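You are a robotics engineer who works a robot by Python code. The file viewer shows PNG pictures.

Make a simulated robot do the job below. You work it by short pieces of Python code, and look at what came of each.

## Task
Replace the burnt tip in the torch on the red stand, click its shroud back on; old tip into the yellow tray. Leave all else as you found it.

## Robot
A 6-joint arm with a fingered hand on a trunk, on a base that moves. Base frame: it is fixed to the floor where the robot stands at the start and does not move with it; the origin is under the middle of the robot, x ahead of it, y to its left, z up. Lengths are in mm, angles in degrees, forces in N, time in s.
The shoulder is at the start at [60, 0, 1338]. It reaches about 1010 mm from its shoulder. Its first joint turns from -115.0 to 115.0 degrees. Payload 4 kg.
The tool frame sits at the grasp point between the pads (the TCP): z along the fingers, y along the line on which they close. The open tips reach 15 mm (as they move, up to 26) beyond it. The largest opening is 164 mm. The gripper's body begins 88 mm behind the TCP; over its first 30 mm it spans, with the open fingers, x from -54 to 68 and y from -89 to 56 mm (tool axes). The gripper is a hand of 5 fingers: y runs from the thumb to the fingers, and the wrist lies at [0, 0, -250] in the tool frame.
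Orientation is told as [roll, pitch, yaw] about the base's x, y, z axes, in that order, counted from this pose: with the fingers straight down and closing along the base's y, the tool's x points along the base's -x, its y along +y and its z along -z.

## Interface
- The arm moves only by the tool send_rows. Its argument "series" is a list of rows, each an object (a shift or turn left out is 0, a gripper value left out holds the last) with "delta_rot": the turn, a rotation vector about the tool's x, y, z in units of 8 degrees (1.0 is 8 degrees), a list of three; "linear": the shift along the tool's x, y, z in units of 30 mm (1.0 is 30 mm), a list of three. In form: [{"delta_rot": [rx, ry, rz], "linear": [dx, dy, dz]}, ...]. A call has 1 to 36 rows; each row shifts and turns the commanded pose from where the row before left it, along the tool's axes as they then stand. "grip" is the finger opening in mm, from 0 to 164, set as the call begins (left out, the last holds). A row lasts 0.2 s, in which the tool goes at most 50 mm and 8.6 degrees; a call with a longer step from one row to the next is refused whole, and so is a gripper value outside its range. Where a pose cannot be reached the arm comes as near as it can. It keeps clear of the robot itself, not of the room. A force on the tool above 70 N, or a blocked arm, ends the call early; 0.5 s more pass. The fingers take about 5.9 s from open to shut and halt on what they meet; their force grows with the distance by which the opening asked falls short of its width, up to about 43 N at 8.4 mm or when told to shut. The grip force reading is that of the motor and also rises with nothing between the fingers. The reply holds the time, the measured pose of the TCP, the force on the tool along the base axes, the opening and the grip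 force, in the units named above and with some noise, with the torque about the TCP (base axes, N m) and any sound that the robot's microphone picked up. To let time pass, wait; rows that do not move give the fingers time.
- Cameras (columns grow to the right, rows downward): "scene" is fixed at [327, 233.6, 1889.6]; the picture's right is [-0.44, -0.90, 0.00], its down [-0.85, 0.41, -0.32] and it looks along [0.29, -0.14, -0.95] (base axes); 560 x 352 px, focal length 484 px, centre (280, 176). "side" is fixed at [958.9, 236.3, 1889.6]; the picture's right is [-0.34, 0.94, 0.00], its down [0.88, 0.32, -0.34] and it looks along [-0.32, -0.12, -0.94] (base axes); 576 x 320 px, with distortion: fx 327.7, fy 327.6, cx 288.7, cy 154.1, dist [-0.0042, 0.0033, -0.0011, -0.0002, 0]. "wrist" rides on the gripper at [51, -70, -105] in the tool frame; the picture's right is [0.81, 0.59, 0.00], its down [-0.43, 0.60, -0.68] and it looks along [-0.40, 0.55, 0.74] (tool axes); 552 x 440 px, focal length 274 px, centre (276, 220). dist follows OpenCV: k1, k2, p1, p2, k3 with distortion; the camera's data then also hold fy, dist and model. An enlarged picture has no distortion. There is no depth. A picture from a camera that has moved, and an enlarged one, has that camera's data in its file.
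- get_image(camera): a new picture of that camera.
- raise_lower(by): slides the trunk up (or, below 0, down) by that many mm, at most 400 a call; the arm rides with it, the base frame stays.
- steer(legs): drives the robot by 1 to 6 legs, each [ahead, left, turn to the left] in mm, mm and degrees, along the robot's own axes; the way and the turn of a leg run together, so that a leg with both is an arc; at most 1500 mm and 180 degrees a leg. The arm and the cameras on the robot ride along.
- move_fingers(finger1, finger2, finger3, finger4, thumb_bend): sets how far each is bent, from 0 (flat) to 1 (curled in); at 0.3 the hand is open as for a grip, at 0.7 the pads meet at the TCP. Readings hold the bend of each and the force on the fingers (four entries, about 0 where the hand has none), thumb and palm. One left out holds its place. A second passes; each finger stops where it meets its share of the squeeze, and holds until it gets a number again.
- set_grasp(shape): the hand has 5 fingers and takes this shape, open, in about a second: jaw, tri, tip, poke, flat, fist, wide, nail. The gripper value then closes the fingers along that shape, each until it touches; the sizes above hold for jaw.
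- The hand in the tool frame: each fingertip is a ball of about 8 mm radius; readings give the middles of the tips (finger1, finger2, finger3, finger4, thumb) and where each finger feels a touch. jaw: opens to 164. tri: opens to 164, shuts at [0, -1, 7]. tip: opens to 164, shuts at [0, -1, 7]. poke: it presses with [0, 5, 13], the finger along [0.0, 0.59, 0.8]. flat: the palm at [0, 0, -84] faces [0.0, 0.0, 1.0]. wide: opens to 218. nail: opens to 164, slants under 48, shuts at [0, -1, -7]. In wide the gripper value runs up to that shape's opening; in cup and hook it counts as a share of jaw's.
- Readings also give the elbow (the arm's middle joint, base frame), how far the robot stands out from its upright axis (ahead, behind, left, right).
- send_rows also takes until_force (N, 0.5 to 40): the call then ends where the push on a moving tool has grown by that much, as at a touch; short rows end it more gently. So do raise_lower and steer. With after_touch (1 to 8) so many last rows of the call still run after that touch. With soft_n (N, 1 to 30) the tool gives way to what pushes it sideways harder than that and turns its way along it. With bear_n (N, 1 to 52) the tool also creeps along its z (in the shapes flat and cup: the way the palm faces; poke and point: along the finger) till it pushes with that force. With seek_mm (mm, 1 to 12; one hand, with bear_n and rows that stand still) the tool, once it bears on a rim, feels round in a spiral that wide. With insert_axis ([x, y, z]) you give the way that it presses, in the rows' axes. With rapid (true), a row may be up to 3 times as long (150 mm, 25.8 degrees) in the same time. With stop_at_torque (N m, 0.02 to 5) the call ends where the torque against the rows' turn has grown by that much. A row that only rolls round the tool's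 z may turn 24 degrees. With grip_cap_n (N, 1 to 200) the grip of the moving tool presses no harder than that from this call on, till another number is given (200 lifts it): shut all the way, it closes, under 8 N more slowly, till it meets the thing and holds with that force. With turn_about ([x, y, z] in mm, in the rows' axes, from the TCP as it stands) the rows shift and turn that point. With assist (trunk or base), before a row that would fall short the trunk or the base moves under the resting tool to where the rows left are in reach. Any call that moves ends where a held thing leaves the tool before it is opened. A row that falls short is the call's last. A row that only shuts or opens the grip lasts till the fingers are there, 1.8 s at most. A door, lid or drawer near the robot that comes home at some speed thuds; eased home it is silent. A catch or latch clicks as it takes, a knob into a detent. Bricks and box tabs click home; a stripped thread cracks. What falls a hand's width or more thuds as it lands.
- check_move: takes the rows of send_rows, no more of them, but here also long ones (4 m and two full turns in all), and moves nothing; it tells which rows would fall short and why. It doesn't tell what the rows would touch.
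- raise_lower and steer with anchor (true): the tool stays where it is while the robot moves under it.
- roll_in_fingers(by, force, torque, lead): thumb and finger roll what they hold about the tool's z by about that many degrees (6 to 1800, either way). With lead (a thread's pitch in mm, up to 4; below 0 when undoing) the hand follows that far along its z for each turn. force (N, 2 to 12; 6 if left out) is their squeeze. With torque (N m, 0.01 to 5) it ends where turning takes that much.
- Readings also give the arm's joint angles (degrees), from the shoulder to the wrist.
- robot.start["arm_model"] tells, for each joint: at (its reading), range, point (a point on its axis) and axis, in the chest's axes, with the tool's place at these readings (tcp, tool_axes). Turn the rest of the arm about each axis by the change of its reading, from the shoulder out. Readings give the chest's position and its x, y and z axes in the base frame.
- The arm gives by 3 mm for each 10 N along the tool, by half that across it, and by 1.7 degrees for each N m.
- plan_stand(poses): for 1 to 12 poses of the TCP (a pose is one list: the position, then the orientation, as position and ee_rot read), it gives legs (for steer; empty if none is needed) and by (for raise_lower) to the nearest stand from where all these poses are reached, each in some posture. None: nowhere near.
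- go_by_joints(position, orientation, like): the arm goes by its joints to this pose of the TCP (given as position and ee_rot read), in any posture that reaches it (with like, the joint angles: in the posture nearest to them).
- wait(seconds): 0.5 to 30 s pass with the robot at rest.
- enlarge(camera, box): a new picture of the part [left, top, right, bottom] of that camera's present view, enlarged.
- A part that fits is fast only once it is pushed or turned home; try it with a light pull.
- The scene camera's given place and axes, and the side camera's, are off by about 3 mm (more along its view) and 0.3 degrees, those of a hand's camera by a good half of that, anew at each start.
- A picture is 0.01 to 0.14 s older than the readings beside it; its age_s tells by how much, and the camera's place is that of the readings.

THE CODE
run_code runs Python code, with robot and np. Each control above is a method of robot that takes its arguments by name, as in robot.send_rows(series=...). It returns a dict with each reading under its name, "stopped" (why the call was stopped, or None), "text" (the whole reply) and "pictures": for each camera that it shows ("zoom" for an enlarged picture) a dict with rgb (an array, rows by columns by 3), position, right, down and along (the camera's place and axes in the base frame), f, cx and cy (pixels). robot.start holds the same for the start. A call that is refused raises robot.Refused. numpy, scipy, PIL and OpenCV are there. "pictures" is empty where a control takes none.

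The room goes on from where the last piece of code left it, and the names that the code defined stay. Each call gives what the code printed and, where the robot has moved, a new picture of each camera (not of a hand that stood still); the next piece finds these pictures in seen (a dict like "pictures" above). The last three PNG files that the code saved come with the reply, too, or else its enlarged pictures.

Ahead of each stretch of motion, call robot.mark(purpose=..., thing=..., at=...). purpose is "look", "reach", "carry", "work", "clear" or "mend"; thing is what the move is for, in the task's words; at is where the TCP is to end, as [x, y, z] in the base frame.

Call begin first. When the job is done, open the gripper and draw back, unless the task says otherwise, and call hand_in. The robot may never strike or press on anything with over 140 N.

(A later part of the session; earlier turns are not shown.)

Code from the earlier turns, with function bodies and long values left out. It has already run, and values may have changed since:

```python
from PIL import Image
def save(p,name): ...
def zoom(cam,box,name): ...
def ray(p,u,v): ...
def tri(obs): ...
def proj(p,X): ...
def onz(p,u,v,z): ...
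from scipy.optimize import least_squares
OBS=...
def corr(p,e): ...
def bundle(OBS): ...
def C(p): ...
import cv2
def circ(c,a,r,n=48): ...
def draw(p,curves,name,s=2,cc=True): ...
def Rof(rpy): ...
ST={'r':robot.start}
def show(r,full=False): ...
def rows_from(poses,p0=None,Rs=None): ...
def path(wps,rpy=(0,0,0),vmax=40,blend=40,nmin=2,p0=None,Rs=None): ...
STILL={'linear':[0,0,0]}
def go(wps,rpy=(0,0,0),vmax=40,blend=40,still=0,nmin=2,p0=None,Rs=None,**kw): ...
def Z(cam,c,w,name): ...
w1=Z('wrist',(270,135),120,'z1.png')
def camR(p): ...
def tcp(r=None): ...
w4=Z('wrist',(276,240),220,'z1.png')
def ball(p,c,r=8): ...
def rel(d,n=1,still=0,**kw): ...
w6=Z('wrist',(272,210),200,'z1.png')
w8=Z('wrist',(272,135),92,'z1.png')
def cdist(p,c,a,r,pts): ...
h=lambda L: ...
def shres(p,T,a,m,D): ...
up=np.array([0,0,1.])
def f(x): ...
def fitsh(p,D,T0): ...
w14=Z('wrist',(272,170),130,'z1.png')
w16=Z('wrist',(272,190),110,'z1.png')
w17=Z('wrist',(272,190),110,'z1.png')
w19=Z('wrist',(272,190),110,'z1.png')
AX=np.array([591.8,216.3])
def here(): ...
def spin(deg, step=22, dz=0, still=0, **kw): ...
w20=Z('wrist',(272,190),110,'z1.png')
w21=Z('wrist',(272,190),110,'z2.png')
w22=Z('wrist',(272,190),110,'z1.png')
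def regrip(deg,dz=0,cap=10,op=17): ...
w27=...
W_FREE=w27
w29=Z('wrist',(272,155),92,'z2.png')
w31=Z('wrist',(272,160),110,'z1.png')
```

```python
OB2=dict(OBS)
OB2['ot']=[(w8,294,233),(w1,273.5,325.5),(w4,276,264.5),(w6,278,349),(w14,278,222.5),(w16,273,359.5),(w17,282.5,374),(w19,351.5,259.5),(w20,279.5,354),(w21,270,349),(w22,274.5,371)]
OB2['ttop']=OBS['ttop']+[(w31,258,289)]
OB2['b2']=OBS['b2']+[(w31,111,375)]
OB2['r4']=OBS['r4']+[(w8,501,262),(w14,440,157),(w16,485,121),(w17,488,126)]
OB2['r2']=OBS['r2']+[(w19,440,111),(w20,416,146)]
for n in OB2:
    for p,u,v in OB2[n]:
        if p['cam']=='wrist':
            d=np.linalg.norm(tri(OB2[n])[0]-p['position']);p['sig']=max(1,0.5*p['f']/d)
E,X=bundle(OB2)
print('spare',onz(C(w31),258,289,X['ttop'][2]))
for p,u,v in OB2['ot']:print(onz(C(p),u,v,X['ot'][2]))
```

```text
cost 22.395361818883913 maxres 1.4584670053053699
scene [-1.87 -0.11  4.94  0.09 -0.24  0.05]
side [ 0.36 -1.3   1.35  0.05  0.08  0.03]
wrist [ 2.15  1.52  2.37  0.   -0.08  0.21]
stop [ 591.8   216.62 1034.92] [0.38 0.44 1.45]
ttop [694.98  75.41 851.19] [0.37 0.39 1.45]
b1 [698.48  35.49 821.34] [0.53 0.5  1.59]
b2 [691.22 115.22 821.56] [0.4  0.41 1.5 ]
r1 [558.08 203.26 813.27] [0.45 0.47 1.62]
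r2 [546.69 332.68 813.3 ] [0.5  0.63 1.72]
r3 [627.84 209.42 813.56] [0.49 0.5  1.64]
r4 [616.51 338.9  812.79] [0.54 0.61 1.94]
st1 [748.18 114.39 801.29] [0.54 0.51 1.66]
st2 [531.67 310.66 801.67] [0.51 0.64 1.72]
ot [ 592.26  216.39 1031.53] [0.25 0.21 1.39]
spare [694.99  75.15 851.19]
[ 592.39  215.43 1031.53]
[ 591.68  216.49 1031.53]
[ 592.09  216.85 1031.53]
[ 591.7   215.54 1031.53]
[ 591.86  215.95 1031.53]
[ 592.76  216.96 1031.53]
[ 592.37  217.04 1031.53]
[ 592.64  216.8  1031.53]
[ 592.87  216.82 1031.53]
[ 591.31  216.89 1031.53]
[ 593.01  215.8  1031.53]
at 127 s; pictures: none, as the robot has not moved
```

```python
AX=np.array([592.0,216.4]);SP=np.array([695.0,75.3])
robot.mark(purpose='reach',thing='spare tip',at=[*SP,839.5])
r=go([[*SP,839.5]],rpy=(0,0,75),vmax=12,p0=here(),grip=20,still=2)
print(here());w32=Z('wrist',(272,190),110,'z1.png')
```

```text
{'stopped': None, 'clock': 128.6, 'position': [695.6, 75.1, 840.6], 'ee_rot': [0.1, -0.1, 74.9], 'contact_force': [0.6, -0.6, -0.5], 'wrist_torque': [-0.05, -0.01, 0.01], 'gripper_width': 20.2, 'grip_force': 0.0, 'finger forces': [0.0, 0.0, 0.0, 0.0, 0.0, 0.0]}
   mean force: [-0.04, 0.18, 0.37]
   fingertips: [[112.6, -36.3, -11.2], [10.7, 15.5, 7.0], [-10.2, 14.2, 5.1], [-113.6, -37.6, -11.0], [0.6, -17.6, 6.9]]
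   joints allow a turn about the tool's z of: [340.0, 0.0]
[695.81  74.96 840.7 ]
at 129 s; pictures: scene, wrist, side, z1.png
```

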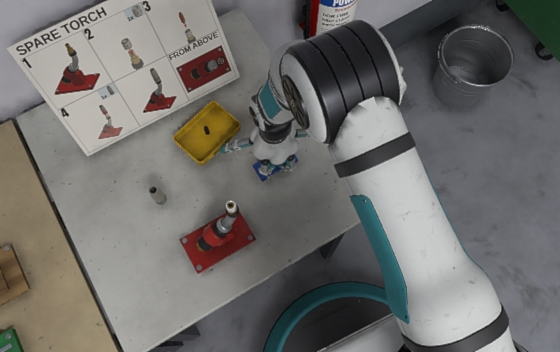

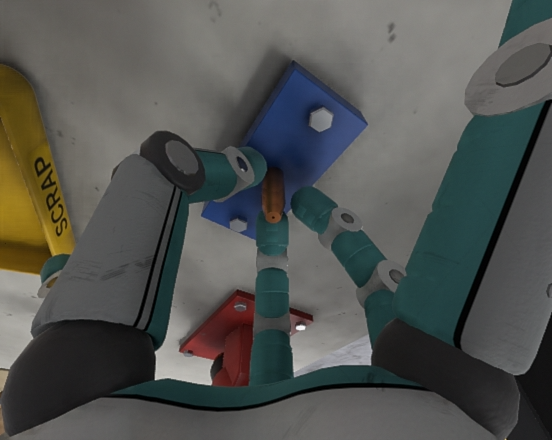

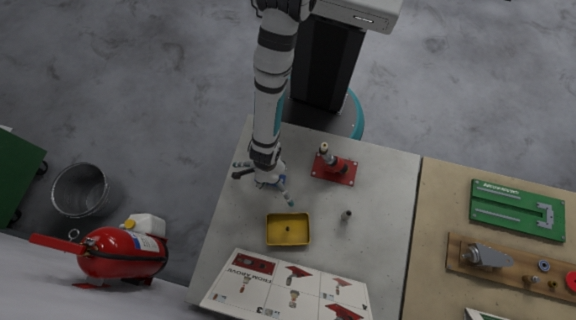

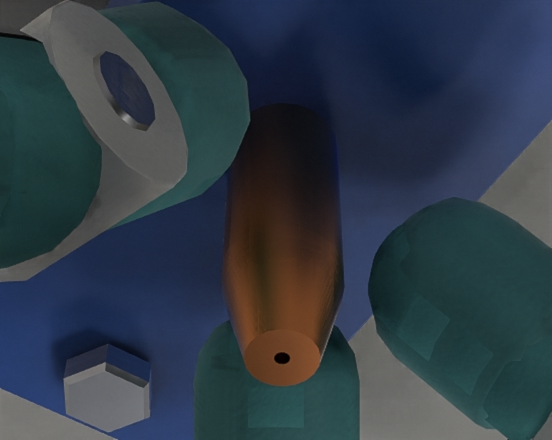

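```python
print(onz(C(w32),282,358,851.2)-tcp())
r=rel([-0.8,-0.5,-0.7],1,still=7,grip=0,grip_cap_n=10)
G_NEW=here();print(G_NEW);w33=Z('wrist',(272,190),110,'z1.png')
robot.mark(purpose='carry',thing='spare tip',at=[*SP,860])
r=rel([0,0,20],5,until_force=4)
print(here());w34=Z('wrist',(272,190),110,'z2.png')
```

```text
[-1.24  0.13 10.39]
{'stopped': None, 'clock': 130.6, 'position': [693.8, 74.7, 838.6], 'ee_rot': [0.1, -0.1, 74.9], 'contact_force': [0.0, -0.7, -0.6], 'wrist_torque': [-0.01, 0.05, -0.01], 'gripper_width': 9.1, 'grip_force': 10.0, 'finger forces': [0.0, 5.8, 5.7, 0.0, 8.8, 0.1]}
   mean force: [0.17, 0.06, 0.4]
   fingertips: [[92.4, -30.1, 3.5], [7.7, 8.7, 6.1], [-8.0, 10.6, 5.7], [-93.3, -31.2, 2.7], [-0.2, -10.7, 5.7]]
   touch: [-, [2.9, 4.7, 7.1], [-4.1, 4.9, 5.9], -, [-0.3, -5.0, 5.9]]
   joints allow a turn about the tool's z of: [340.0, 0.0]
[694.61  74.56 839.2 ]
{'stopped': None, 'clock': 131.9, 'position': [694.4, 75.4, 858.7], 'ee_rot': [0.1, -0.1, 74.9], 'contact_force': [0.3, 0.4, -0.4], 'wrist_torque': [0.01, -0.01, -0.04], 'gripper_width': 8.9, 'grip_force': 9.5, 'finger forces': [0.0, 6.0, 5.2, 0.0, 9.1, 0.1]}
   fingertips: [[89.4, -28.6, 4.4], [7.3, 9.2, 7.3], [-8.0, 10.6, 5.7], [-89.1, -29.0, 4.9], [-0.2, -10.7, 5.7]]
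   touch: [-, [3.3, 5.6, 7.0], [-4.2, 5.6, 6.0], -, [-0.4, -5.6, 6.0]]
   joints allow a turn about the tool's z of: [340.0, 0.0]
[694.41  75.46 859.  ]
at 132 s; pictures: scene, wrist, side, z1.png, z2.png
```

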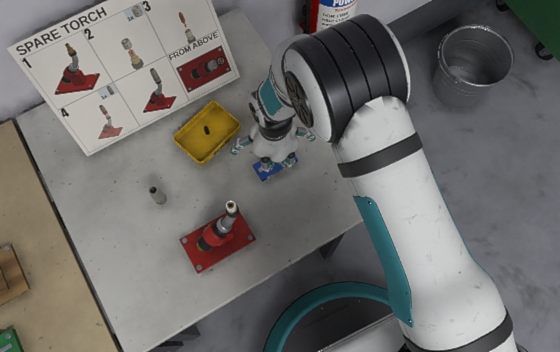

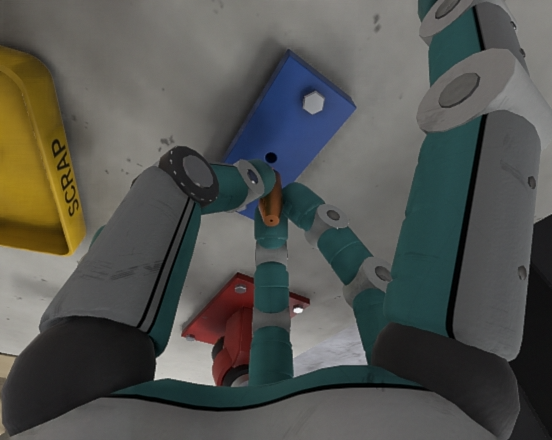

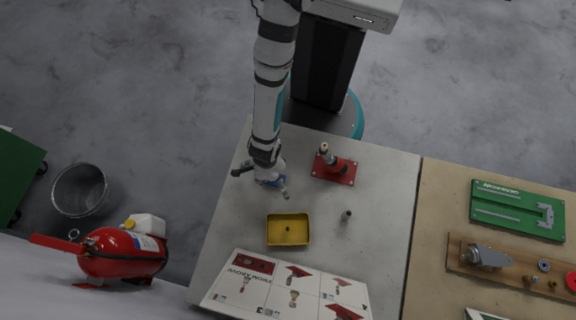

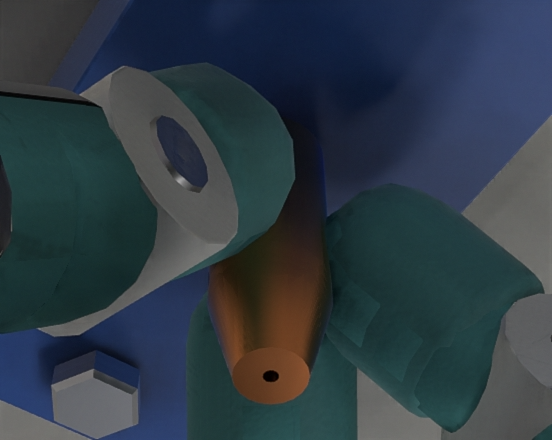

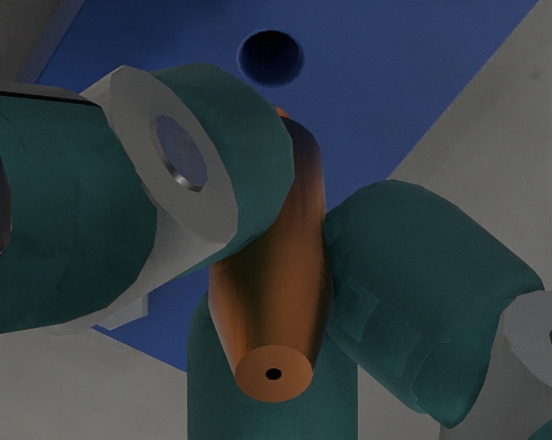

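```python
robot.mark(purpose='carry',thing='spare tip',at=[*AX,1036])
r=go([[*SP,1062],[*AX,1062],[*AX,1036]],rpy=(0,0,88),vmax=34,blend=70,p0=here(),still=2);ST['rpy']=(0,0,88)
print(here());w35=Z('wrist',(272,190),110,'z1.png');w36=Z('wrist',(272,165),92,'z2.png');draw(w36,[],'z2.png')
b36=Z('side',(328,150),96,'z3.png')
```

```text
{'stopped': None, 'clock': 135.5, 'position': [590.8, 215.1, 1037.4], 'ee_rot': [0.1, 0.0, 88.0], 'contact_force': [-0.3, 0.1, 0.3], 'wrist_torque': [-0.02, -0.04, 0.02], 'gripper_width': 7.6, 'grip_force': 10.0, 'finger forces': [0.0, 5.7, 5.3, 0.0, 8.5, 0.1]}
   mean force: [-0.16, 0.22, -0.33]
   fingertips: [[89.4, -28.6, 4.4], [7.3, 9.2, 7.3], [-7.3, 9.8, 5.8], [-89.1, -29.0, 4.9], [-0.2, -10.7, 5.7]]
   touch: [-, [3.3, 4.6, 6.0], [-4.2, 4.2, 6.2], -, [-0.3, -5.5, 6.2]]
   joints allow a turn about the tool's z of: [330.0, -10.0]
[ 591.36  215.3  1036.91]
at 135 s; pictures: scene, wrist, side, z1.png, z2.png, z3.png
```

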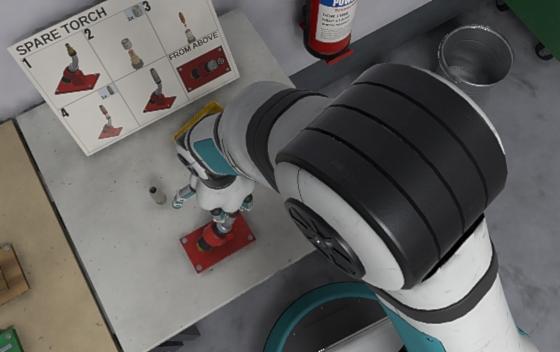

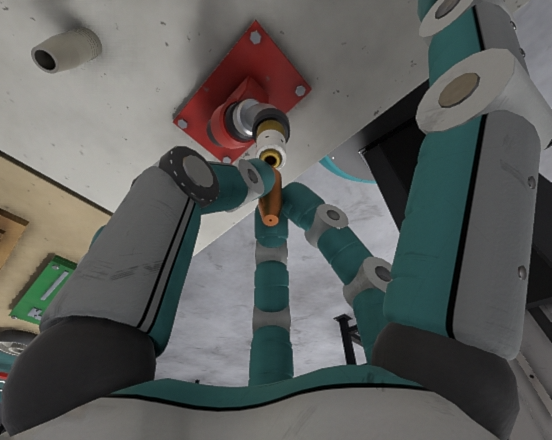

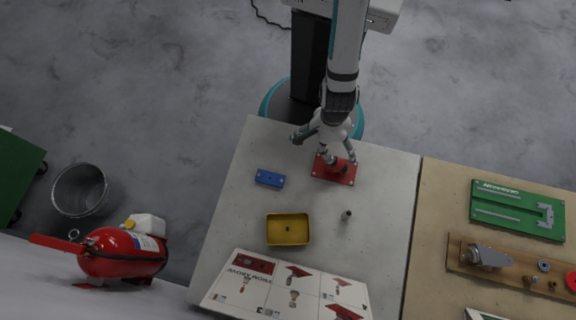

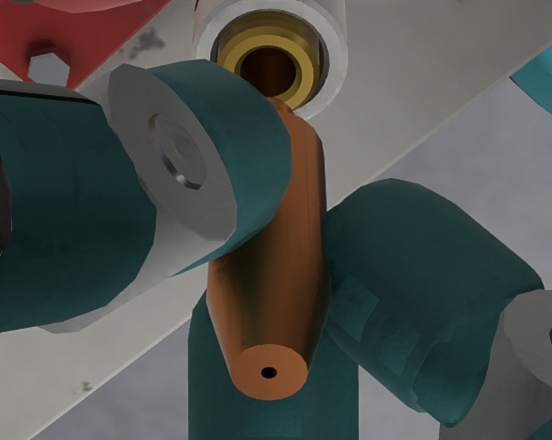

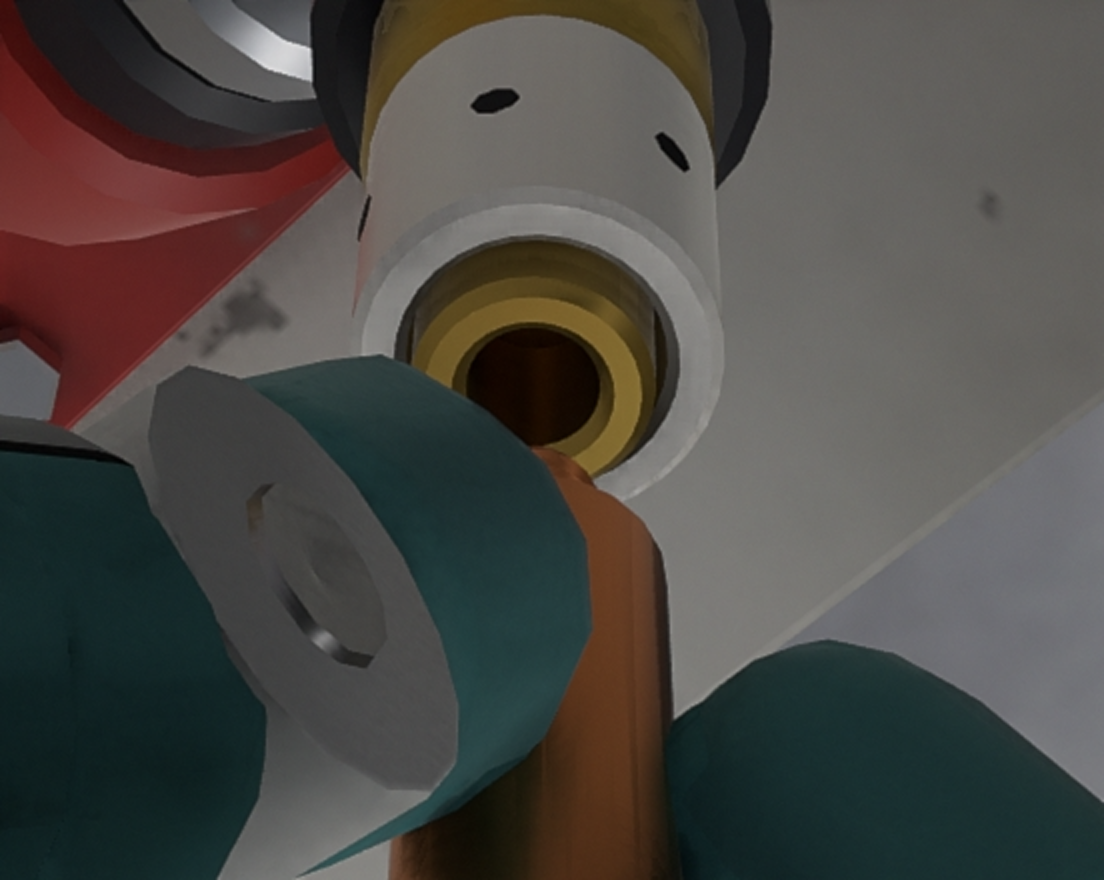

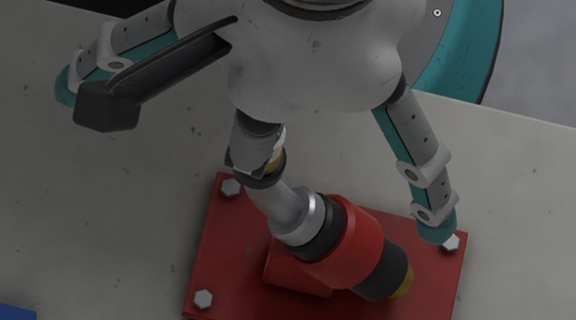

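```python
t0=tcp()
print('hole',tri([(C(w29),261.5,207.5),(C(w36),266.5,196)]))
for z in (996.5,997.5,998.5):print(z,onz(C(w29),261.5,207.5,z),onz(C(w36),266.5,196,z))
Tt=onz(C(w35),269,372.5,t0[2]+12.0);print('tip top',Tt,t0)
cur=[circ(Tt,up,3.6),circ(Tt-up*10,up,5.9),circ(Tt-up*34,up,5.9),circ(Tt-up*42,up,3)]
draw(w35,cur,'z1.png')
draw(w32,[circ(onz(C(w32),282,358,851.2)-up*k,up,rr) for k,rr in ((0,3.6),(10,5.9),(34,5.9))],'z2.png')
```

```text
hole (array([ 594.55,  215.03, 1002.52]), array([0.15, 0.15]))
996.5 [592.   216.92 996.5 ] [591.67 217.35 996.5 ]
997.5 [592.45 216.6  997.5 ] [592.12 216.97 997.5 ]
998.5 [592.9  216.28 998.5 ] [592.57 216.59 998.5 ]
tip top [ 591.07  216.91 1048.42] [ 591.92  215.5  1036.42]
at 135 s; pictures: z1.png, z2.png
```

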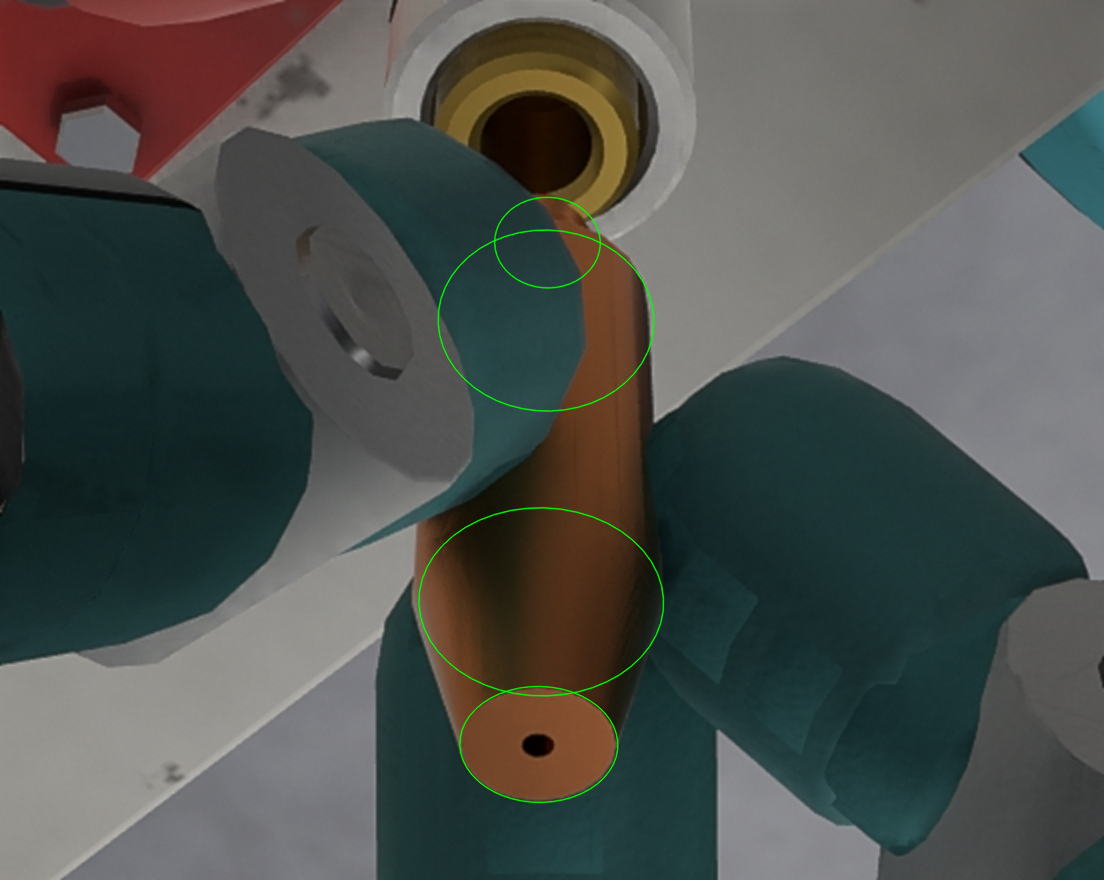

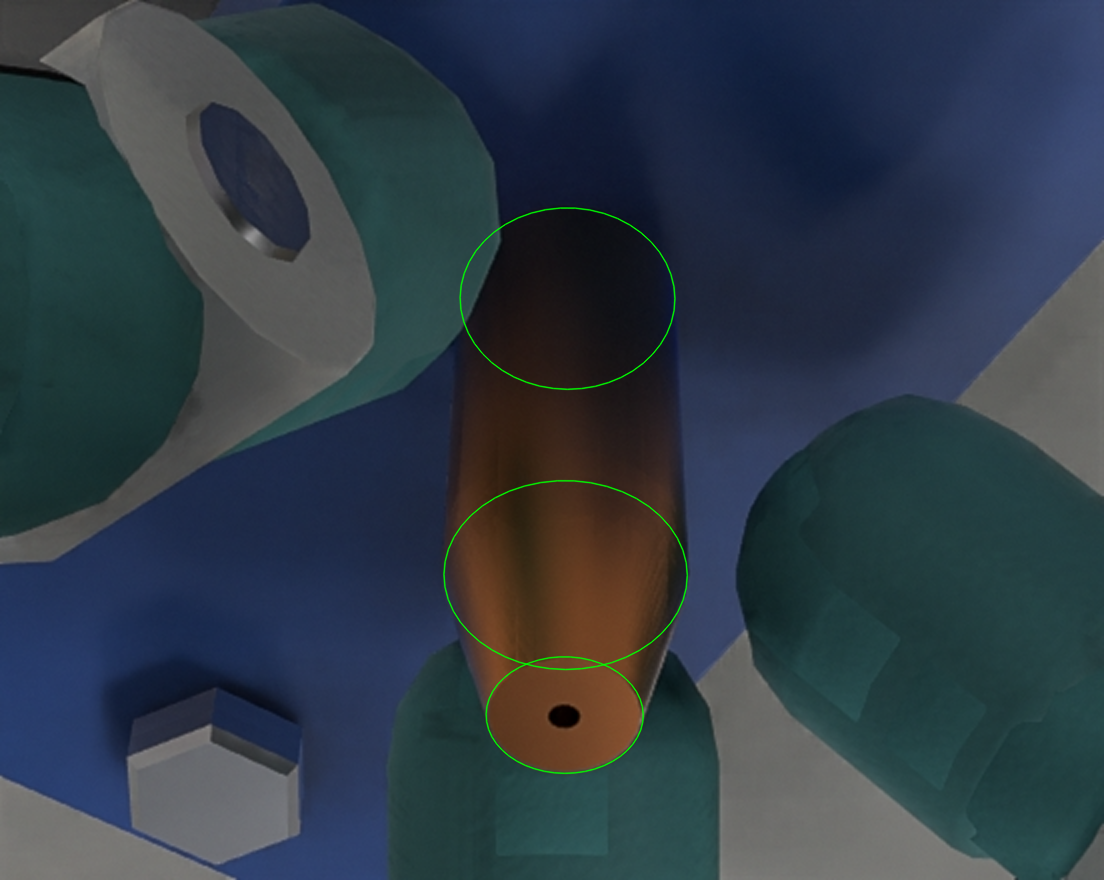

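```python
robot.mark(purpose='carry',thing='spare tip',at=[*AX,1023])
R=Rof((0,0,88));L=lambda d:{'linear':[float(v) for v in R.T@np.array(d,float)/30]}
r=show(robot.send_rows(series=[L([0.7,-0.1,-3])]+[L([0,0,-2])]*2+[L([0,0,-1])]*9,until_force=2.5))
print(here());w37=Z('wrist',(272,190),110,'z1.png');w38=Z('wrist',(272,170),92,'z2.png');draw(w38,[],'z2.png')
```

```text
{'stopped': "stopped in row 9: the force on the tool changed by as much as was asked; the commanded pose now lies on the row's line, as far along as the tool got", 'clock': 137.7, 'position': [593.8, 215.3, 1025.7], 'ee_rot': [0.1, 0.0, 88.0], 'contact_force': [-1.7, 0.9, -0.5], 'wrist_torque': [0.05, 0.0, 0.01], 'gripper_width': 8.7, 'grip_force': 10.0, 'finger forces': [0.0, 6.2, 6.4, 0.1, 8.1, 0.1]}
   fingertips: [[89.4, -28.6, 4.4], [7.3, 9.2, 7.3], [-7.1, 9.4, 5.8], [-89.1, -29.0, 4.9], [-0.2, -10.7, 5.7]]
   touch: [-, [3.5, 4.5, 7.7], [-3.6, 5.9, 6.6], -, [0.3, -6.0, 6.3]]
   joints allow a turn about the tool's z of: [330.0, -10.0]
   stopped in row 9: the force on the tool changed by as much as was asked; the commanded pose now lies on the row's line, as far along as the tool got
[ 592.91  215.35 1025.66]
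at 138 s; pictures: scene, wrist, side, z1.png, z2.png
```

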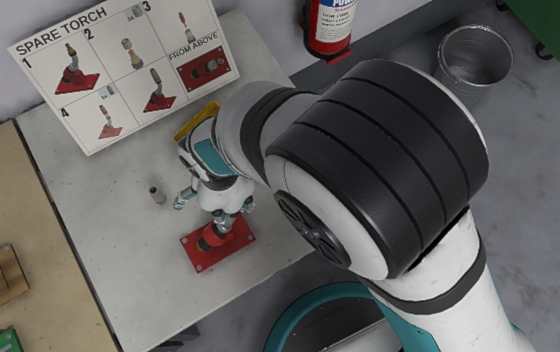

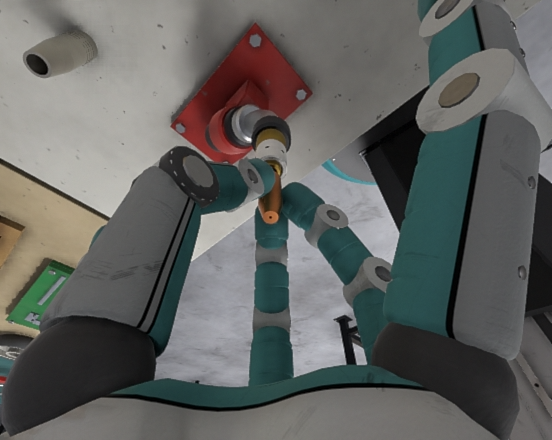

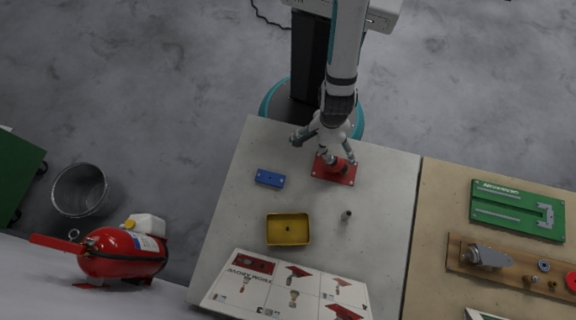

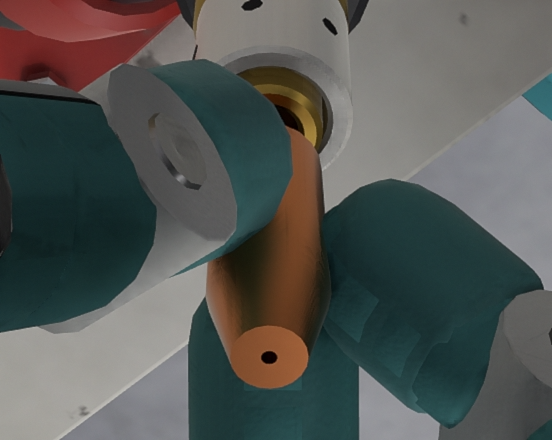

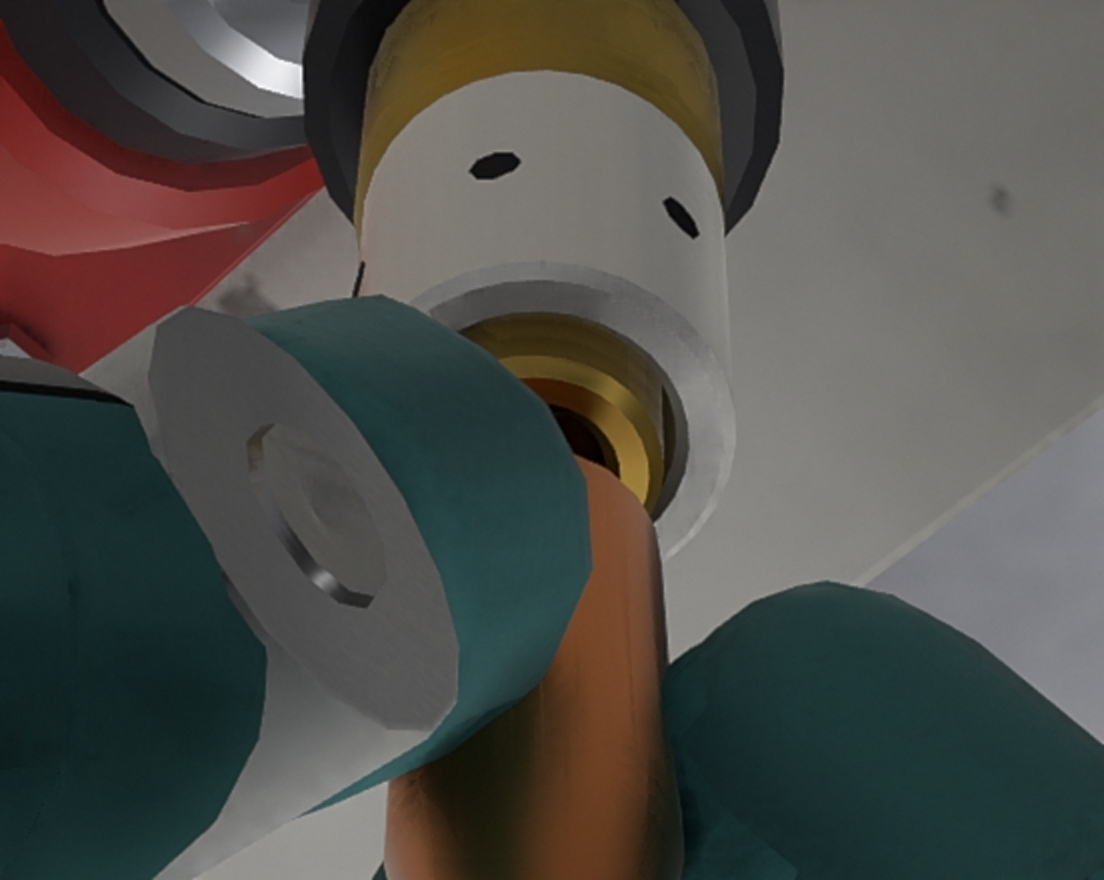

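```python
def fittip(obs,T0,zs=0.7):
    # obs: list of (pic,kind,pts)
    def f(x):
        T=x[:3];a=np.array([x[3],x[4],1]);a/=np.linalg.norm(a);r=[(T[2]-T0[2])/zs]
        for p,k,pts in obs:
            q=C(p)
            if k=='top':r+=list(proj(q,T)-pts)
            elif k=='bot':r+=cdist(q,T-a*34,a,5.9,pts)
            elif k=='tap':r+=cdist(q,T-a*10.5,a,5.9,pts)
        return r
    s=least_squares(f,np.r_[T0,0,0],x_scale=[1,1,1,.02,.02]);a=np.array([s.x[3],s.x[4],1]);a/=np.linalg.norm(a)
    print('tip',s.x[:3],np.degrees(s.x[3:]),'end',s.x[:3]-a*42,'pinch',s.x[:3]-a*18,s.cost);return s.x[:3],a
t1=tcp();print(t1)
fittip([(w35,'top',(269,372.5)),(w36,'bot',h([(600,490),(640,515),(661,552)])),(w35,'tap',h([(412,595),(660,595)]))],Tt)
T,a=fittip([(w37,'top',(269.5,357.5)),(w38,'bot',h([(582,459),(620,478),(652,515)])),(w37,'tap',[(206,288),(330.5,288)])],t1+[0,0,12])
H=onz(C(w38),270.5,226,997.5);print('hole',H)
draw(w38,[circ(T,a,3.6),circ(T-a*34,a,5.9),circ(T-a*42,a,3),circ(H,up,3.9),circ(H,up,5.3)],'z1.png')
a38=Z('scene',(228,212),93,'z2.png');b38=Z('side',(328,150),96,'z3.png')
```

```text
[ 592.02  215.4  1025.62]
tip [ 591.44  216.72 1048.87] [-1.17  0.35] end [ 592.29  216.46 1006.88] pinch [ 591.8   216.61 1030.87] 2.032126543100345
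tip [ 592.89  215.69 1038.15] [ 4.01 -4.15] end [589.97 218.72 996.36] pinch [ 591.64  216.99 1020.24] 1.7063668640036176
hole [591.8  216.89 997.5 ]
at 138 s; pictures: z1.png, z2.png, z3.png
```

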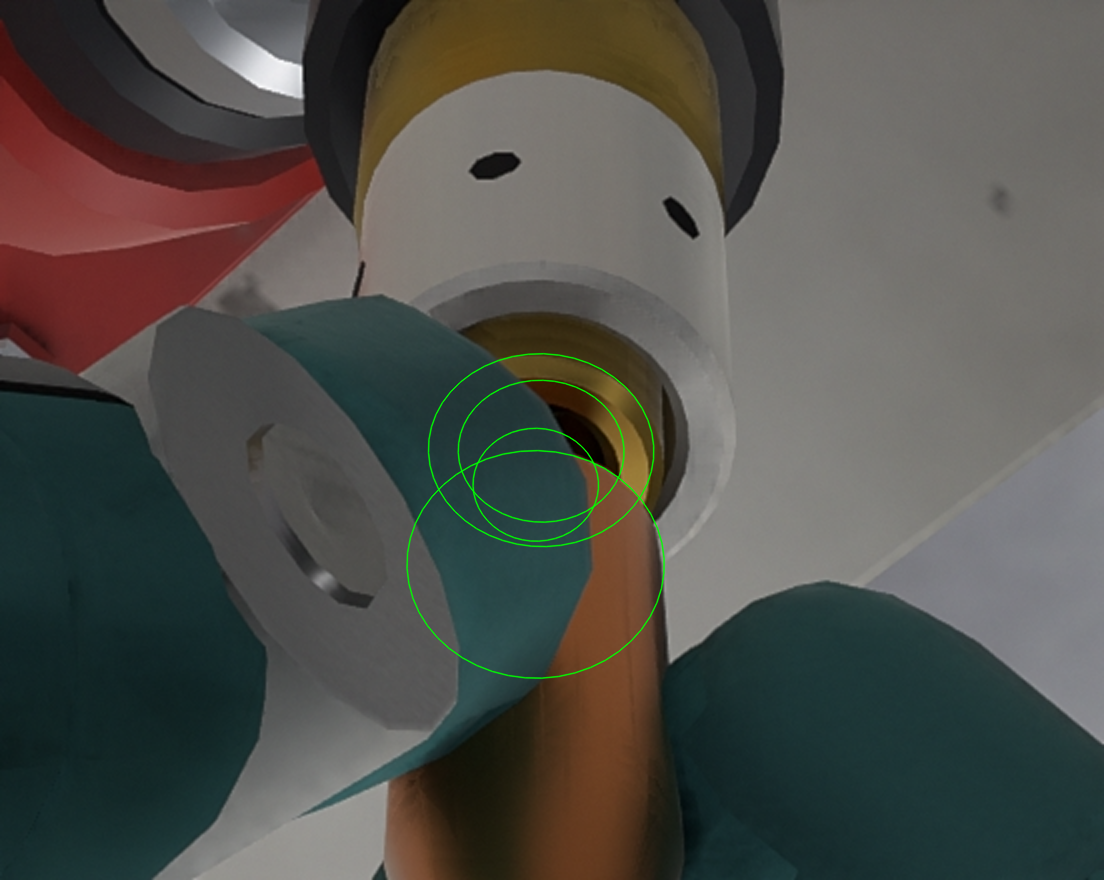

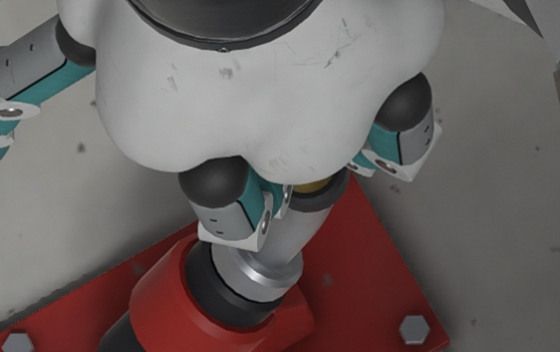

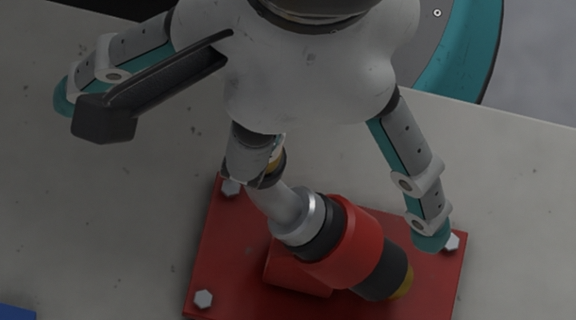

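```python
def enh(ps,box,name,g=0.45,s=6):
    im=np.mean([np.asarray(p['rgb']).astype(float) for p in ps],0)[box[1]:box[3],box[0]:box[2]]
    im=255*(im/255)**g
    Image.fromarray(cv2.resize(im,None,fx=s,fy=s,interpolation=cv2.INTER_CUBIC).clip(0,255).astype(np.uint8)).save(name)
ps=[Z('wrist',(272,170),92,'z1.png') for k in range(4)]
enh(ps,(200,140,380,290),'z1.png')
enh([w36],(200,120,380,290),'z2.png')
enh([W_FREE],(210,30,370,170),'z3.png')
```

```text
at 138 s; pictures: z1.png, z2.png, z3.png
```

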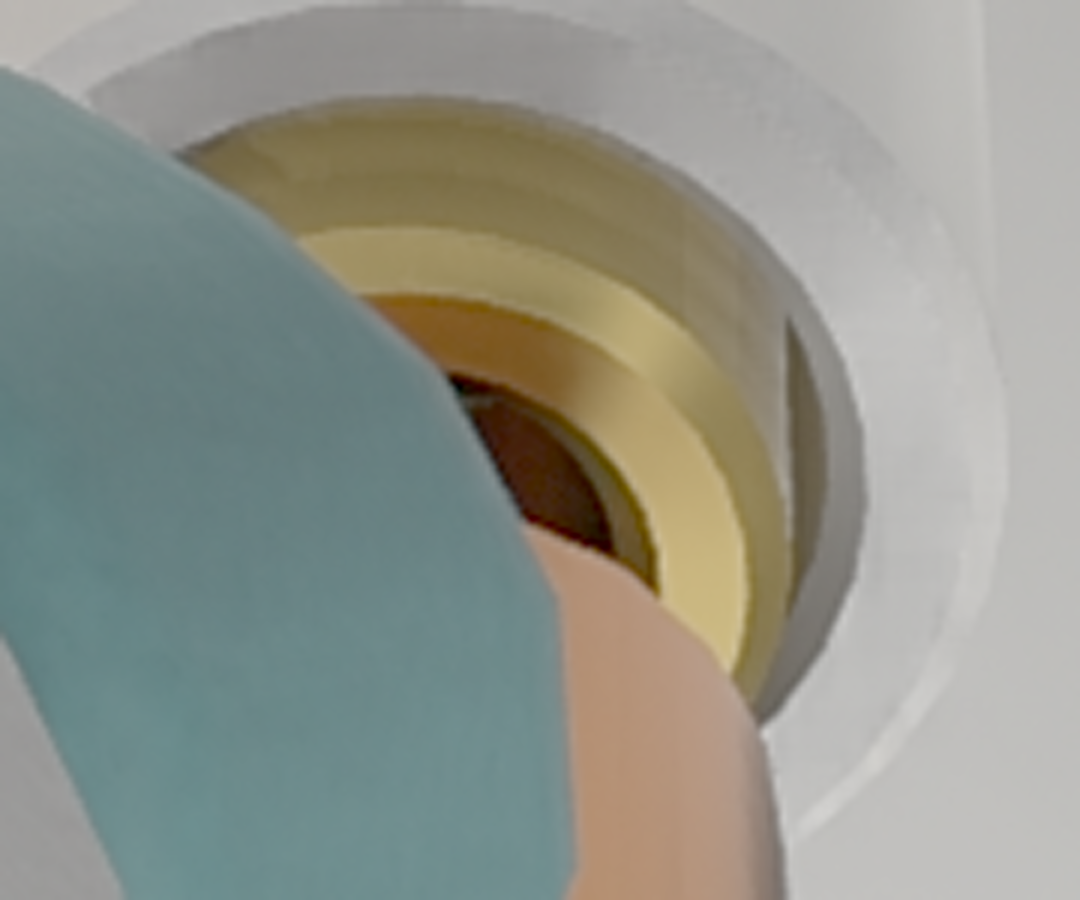

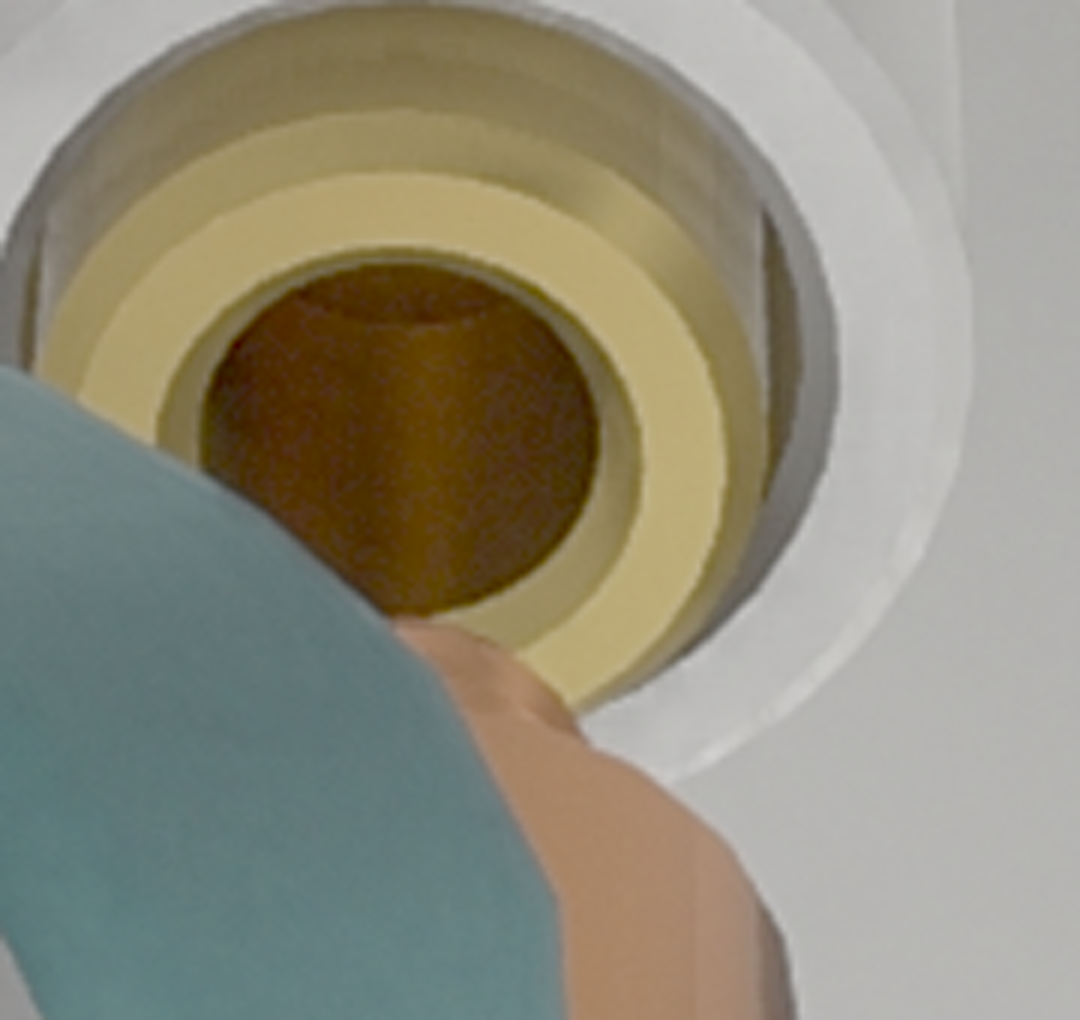

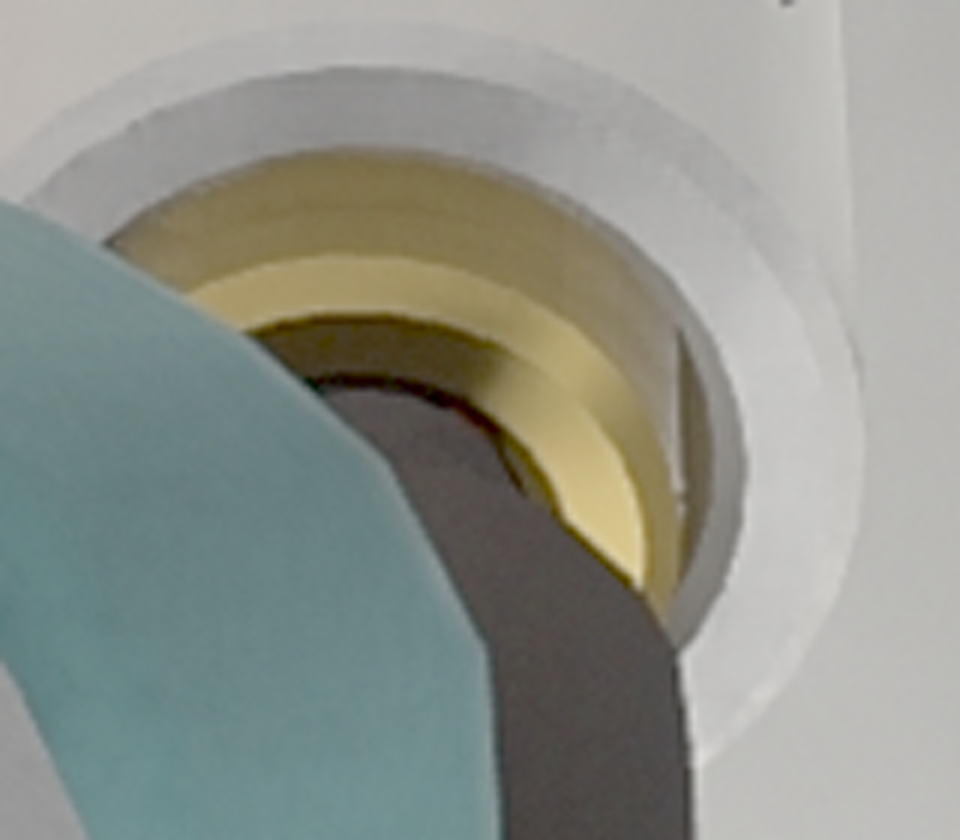

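```python
robot.mark(purpose='mend',thing='spare tip',at=[593.7,213.8,1027])
r=show(robot.send_rows(series=[L([0,0,1.5]),L([1.6,-1.6,0]),STILL,STILL]))
def look(tag=''):
    a=Z('wrist',(272,190),110,'z1.png');ps=[Z('wrist',(272,170),92,'z2.png') for k in range(3)]
    draw(a,[],'z1.png');enh(ps,(200,140,380,290),'z2.png');print(here(),tcp());return a,ps[0]
w39,w40=look()
```

```text
{'stopped': None, 'clock': 138.5, 'position': [594.9, 213.5, 1026.3], 'ee_rot': [0.1, 0.0, 88.0], 'contact_force': [-0.4, -0.2, -1.6], 'wrist_torque': [0.0, 0.03, -0.02], 'gripper_width': 8.8, 'grip_force': 10.0, 'finger forces': [0.0, 6.3, 5.4, 0.0, 8.7, 0.1]}
   mean force: [0.17, 0.34, -0.32]
   fingertips: [[89.4, -28.6, 4.4], [7.3, 9.2, 7.3], [-7.1, 9.4, 5.8], [-89.1, -29.0, 4.9], [-0.2, -10.7, 5.7]]
   touch: [-, [3.1, 4.8, 7.3], [-4.1, 4.7, 6.8], -, [-0.6, -5.5, 5.5]]
   joints allow a turn about the tool's z of: [330.0, -10.0]
[ 594.91  212.4  1026.56] [ 594.92  211.3  1026.82]
at 139 s; pictures: scene, wrist, side, z1.png, z2.png
```

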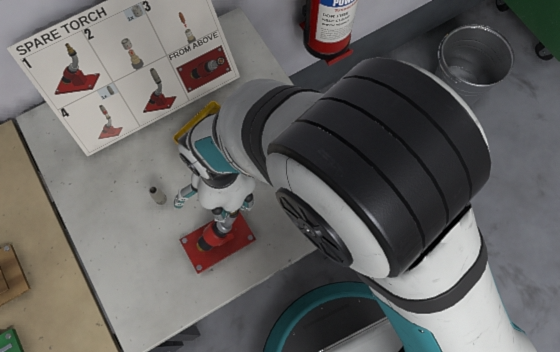

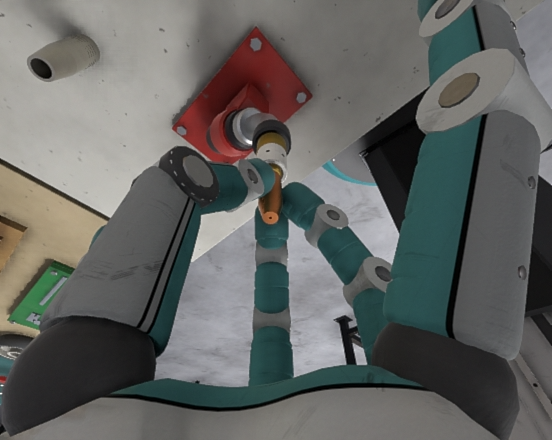

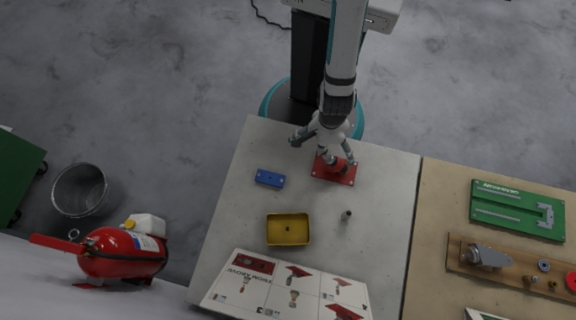

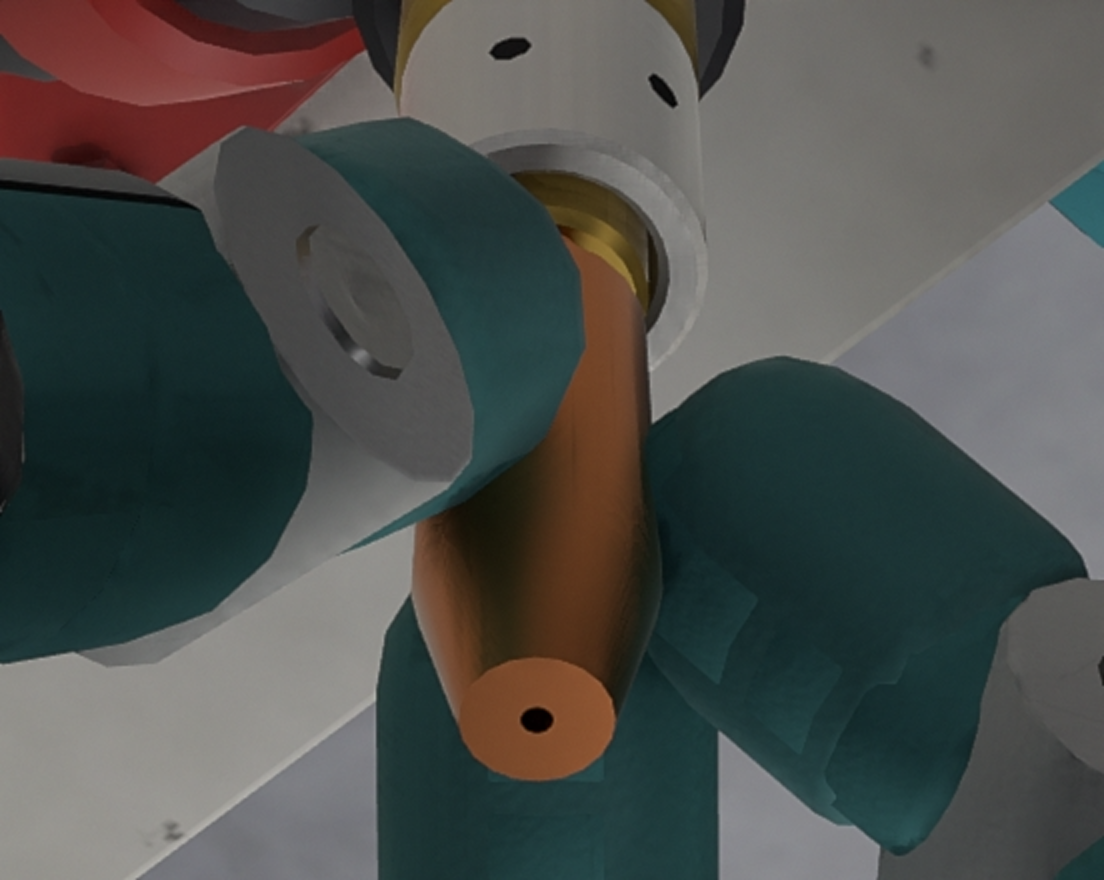

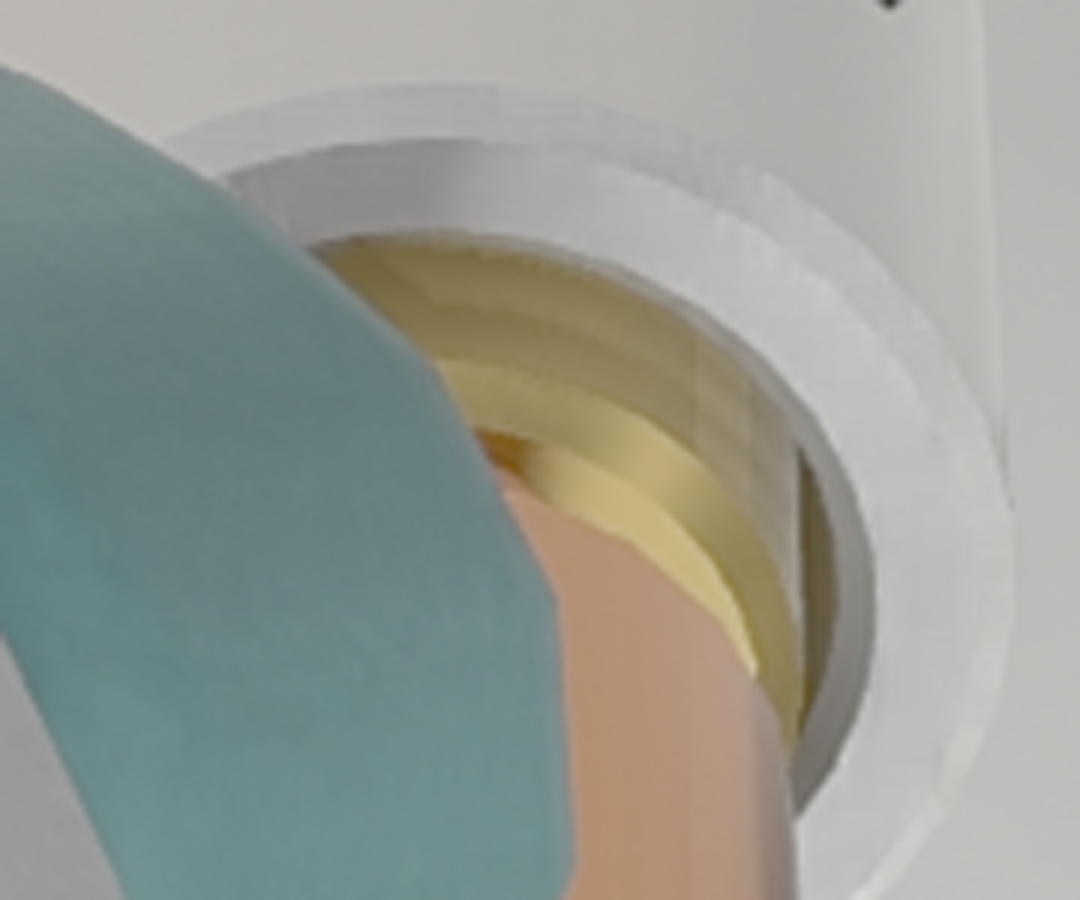

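```python
RT=np.array([-0.618,-0.789,0]);AW=np.array([-0.788,0.615,0])
r=show(robot.send_rows(series=[L(AW*1.2+RT*0.4),STILL,L([0,0,-0.8]),STILL,STILL]))
w41,w42=look()
```

```text
{'stopped': None, 'clock': 139.8, 'position': [593.4, 213.8, 1024.5], 'ee_rot': [0.1, 0.0, 88.0], 'contact_force': [-0.4, 1.1, 0.6], 'wrist_torque': [0.0, 0.01, 0.04], 'gripper_width': 8.2, 'grip_force': 7.1, 'finger forces': [0.1, 4.4, 5.6, 0.1, 6.6, 0.1]}
   mean force: [-1.0, 1.36, 0.11]
   fingertips: [[89.4, -28.6, 4.4], [6.8, 9.1, 6.1], [-7.8, 9.6, 5.4], [-89.1, -29.0, 4.9], [-0.2, -10.7, 5.7]]
   touch: [-, [2.0, 4.9, 6.0], [-5.2, 5.2, 6.7], -, [-1.1, -6.6, 5.7]]
   joints allow a turn about the tool's z of: [330.0, -10.0]
[ 593.41  213.55 1025.16] [ 593.42  213.3  1025.82]
at 140 s; pictures: scene, wrist, side, z1.png, z2.png
```

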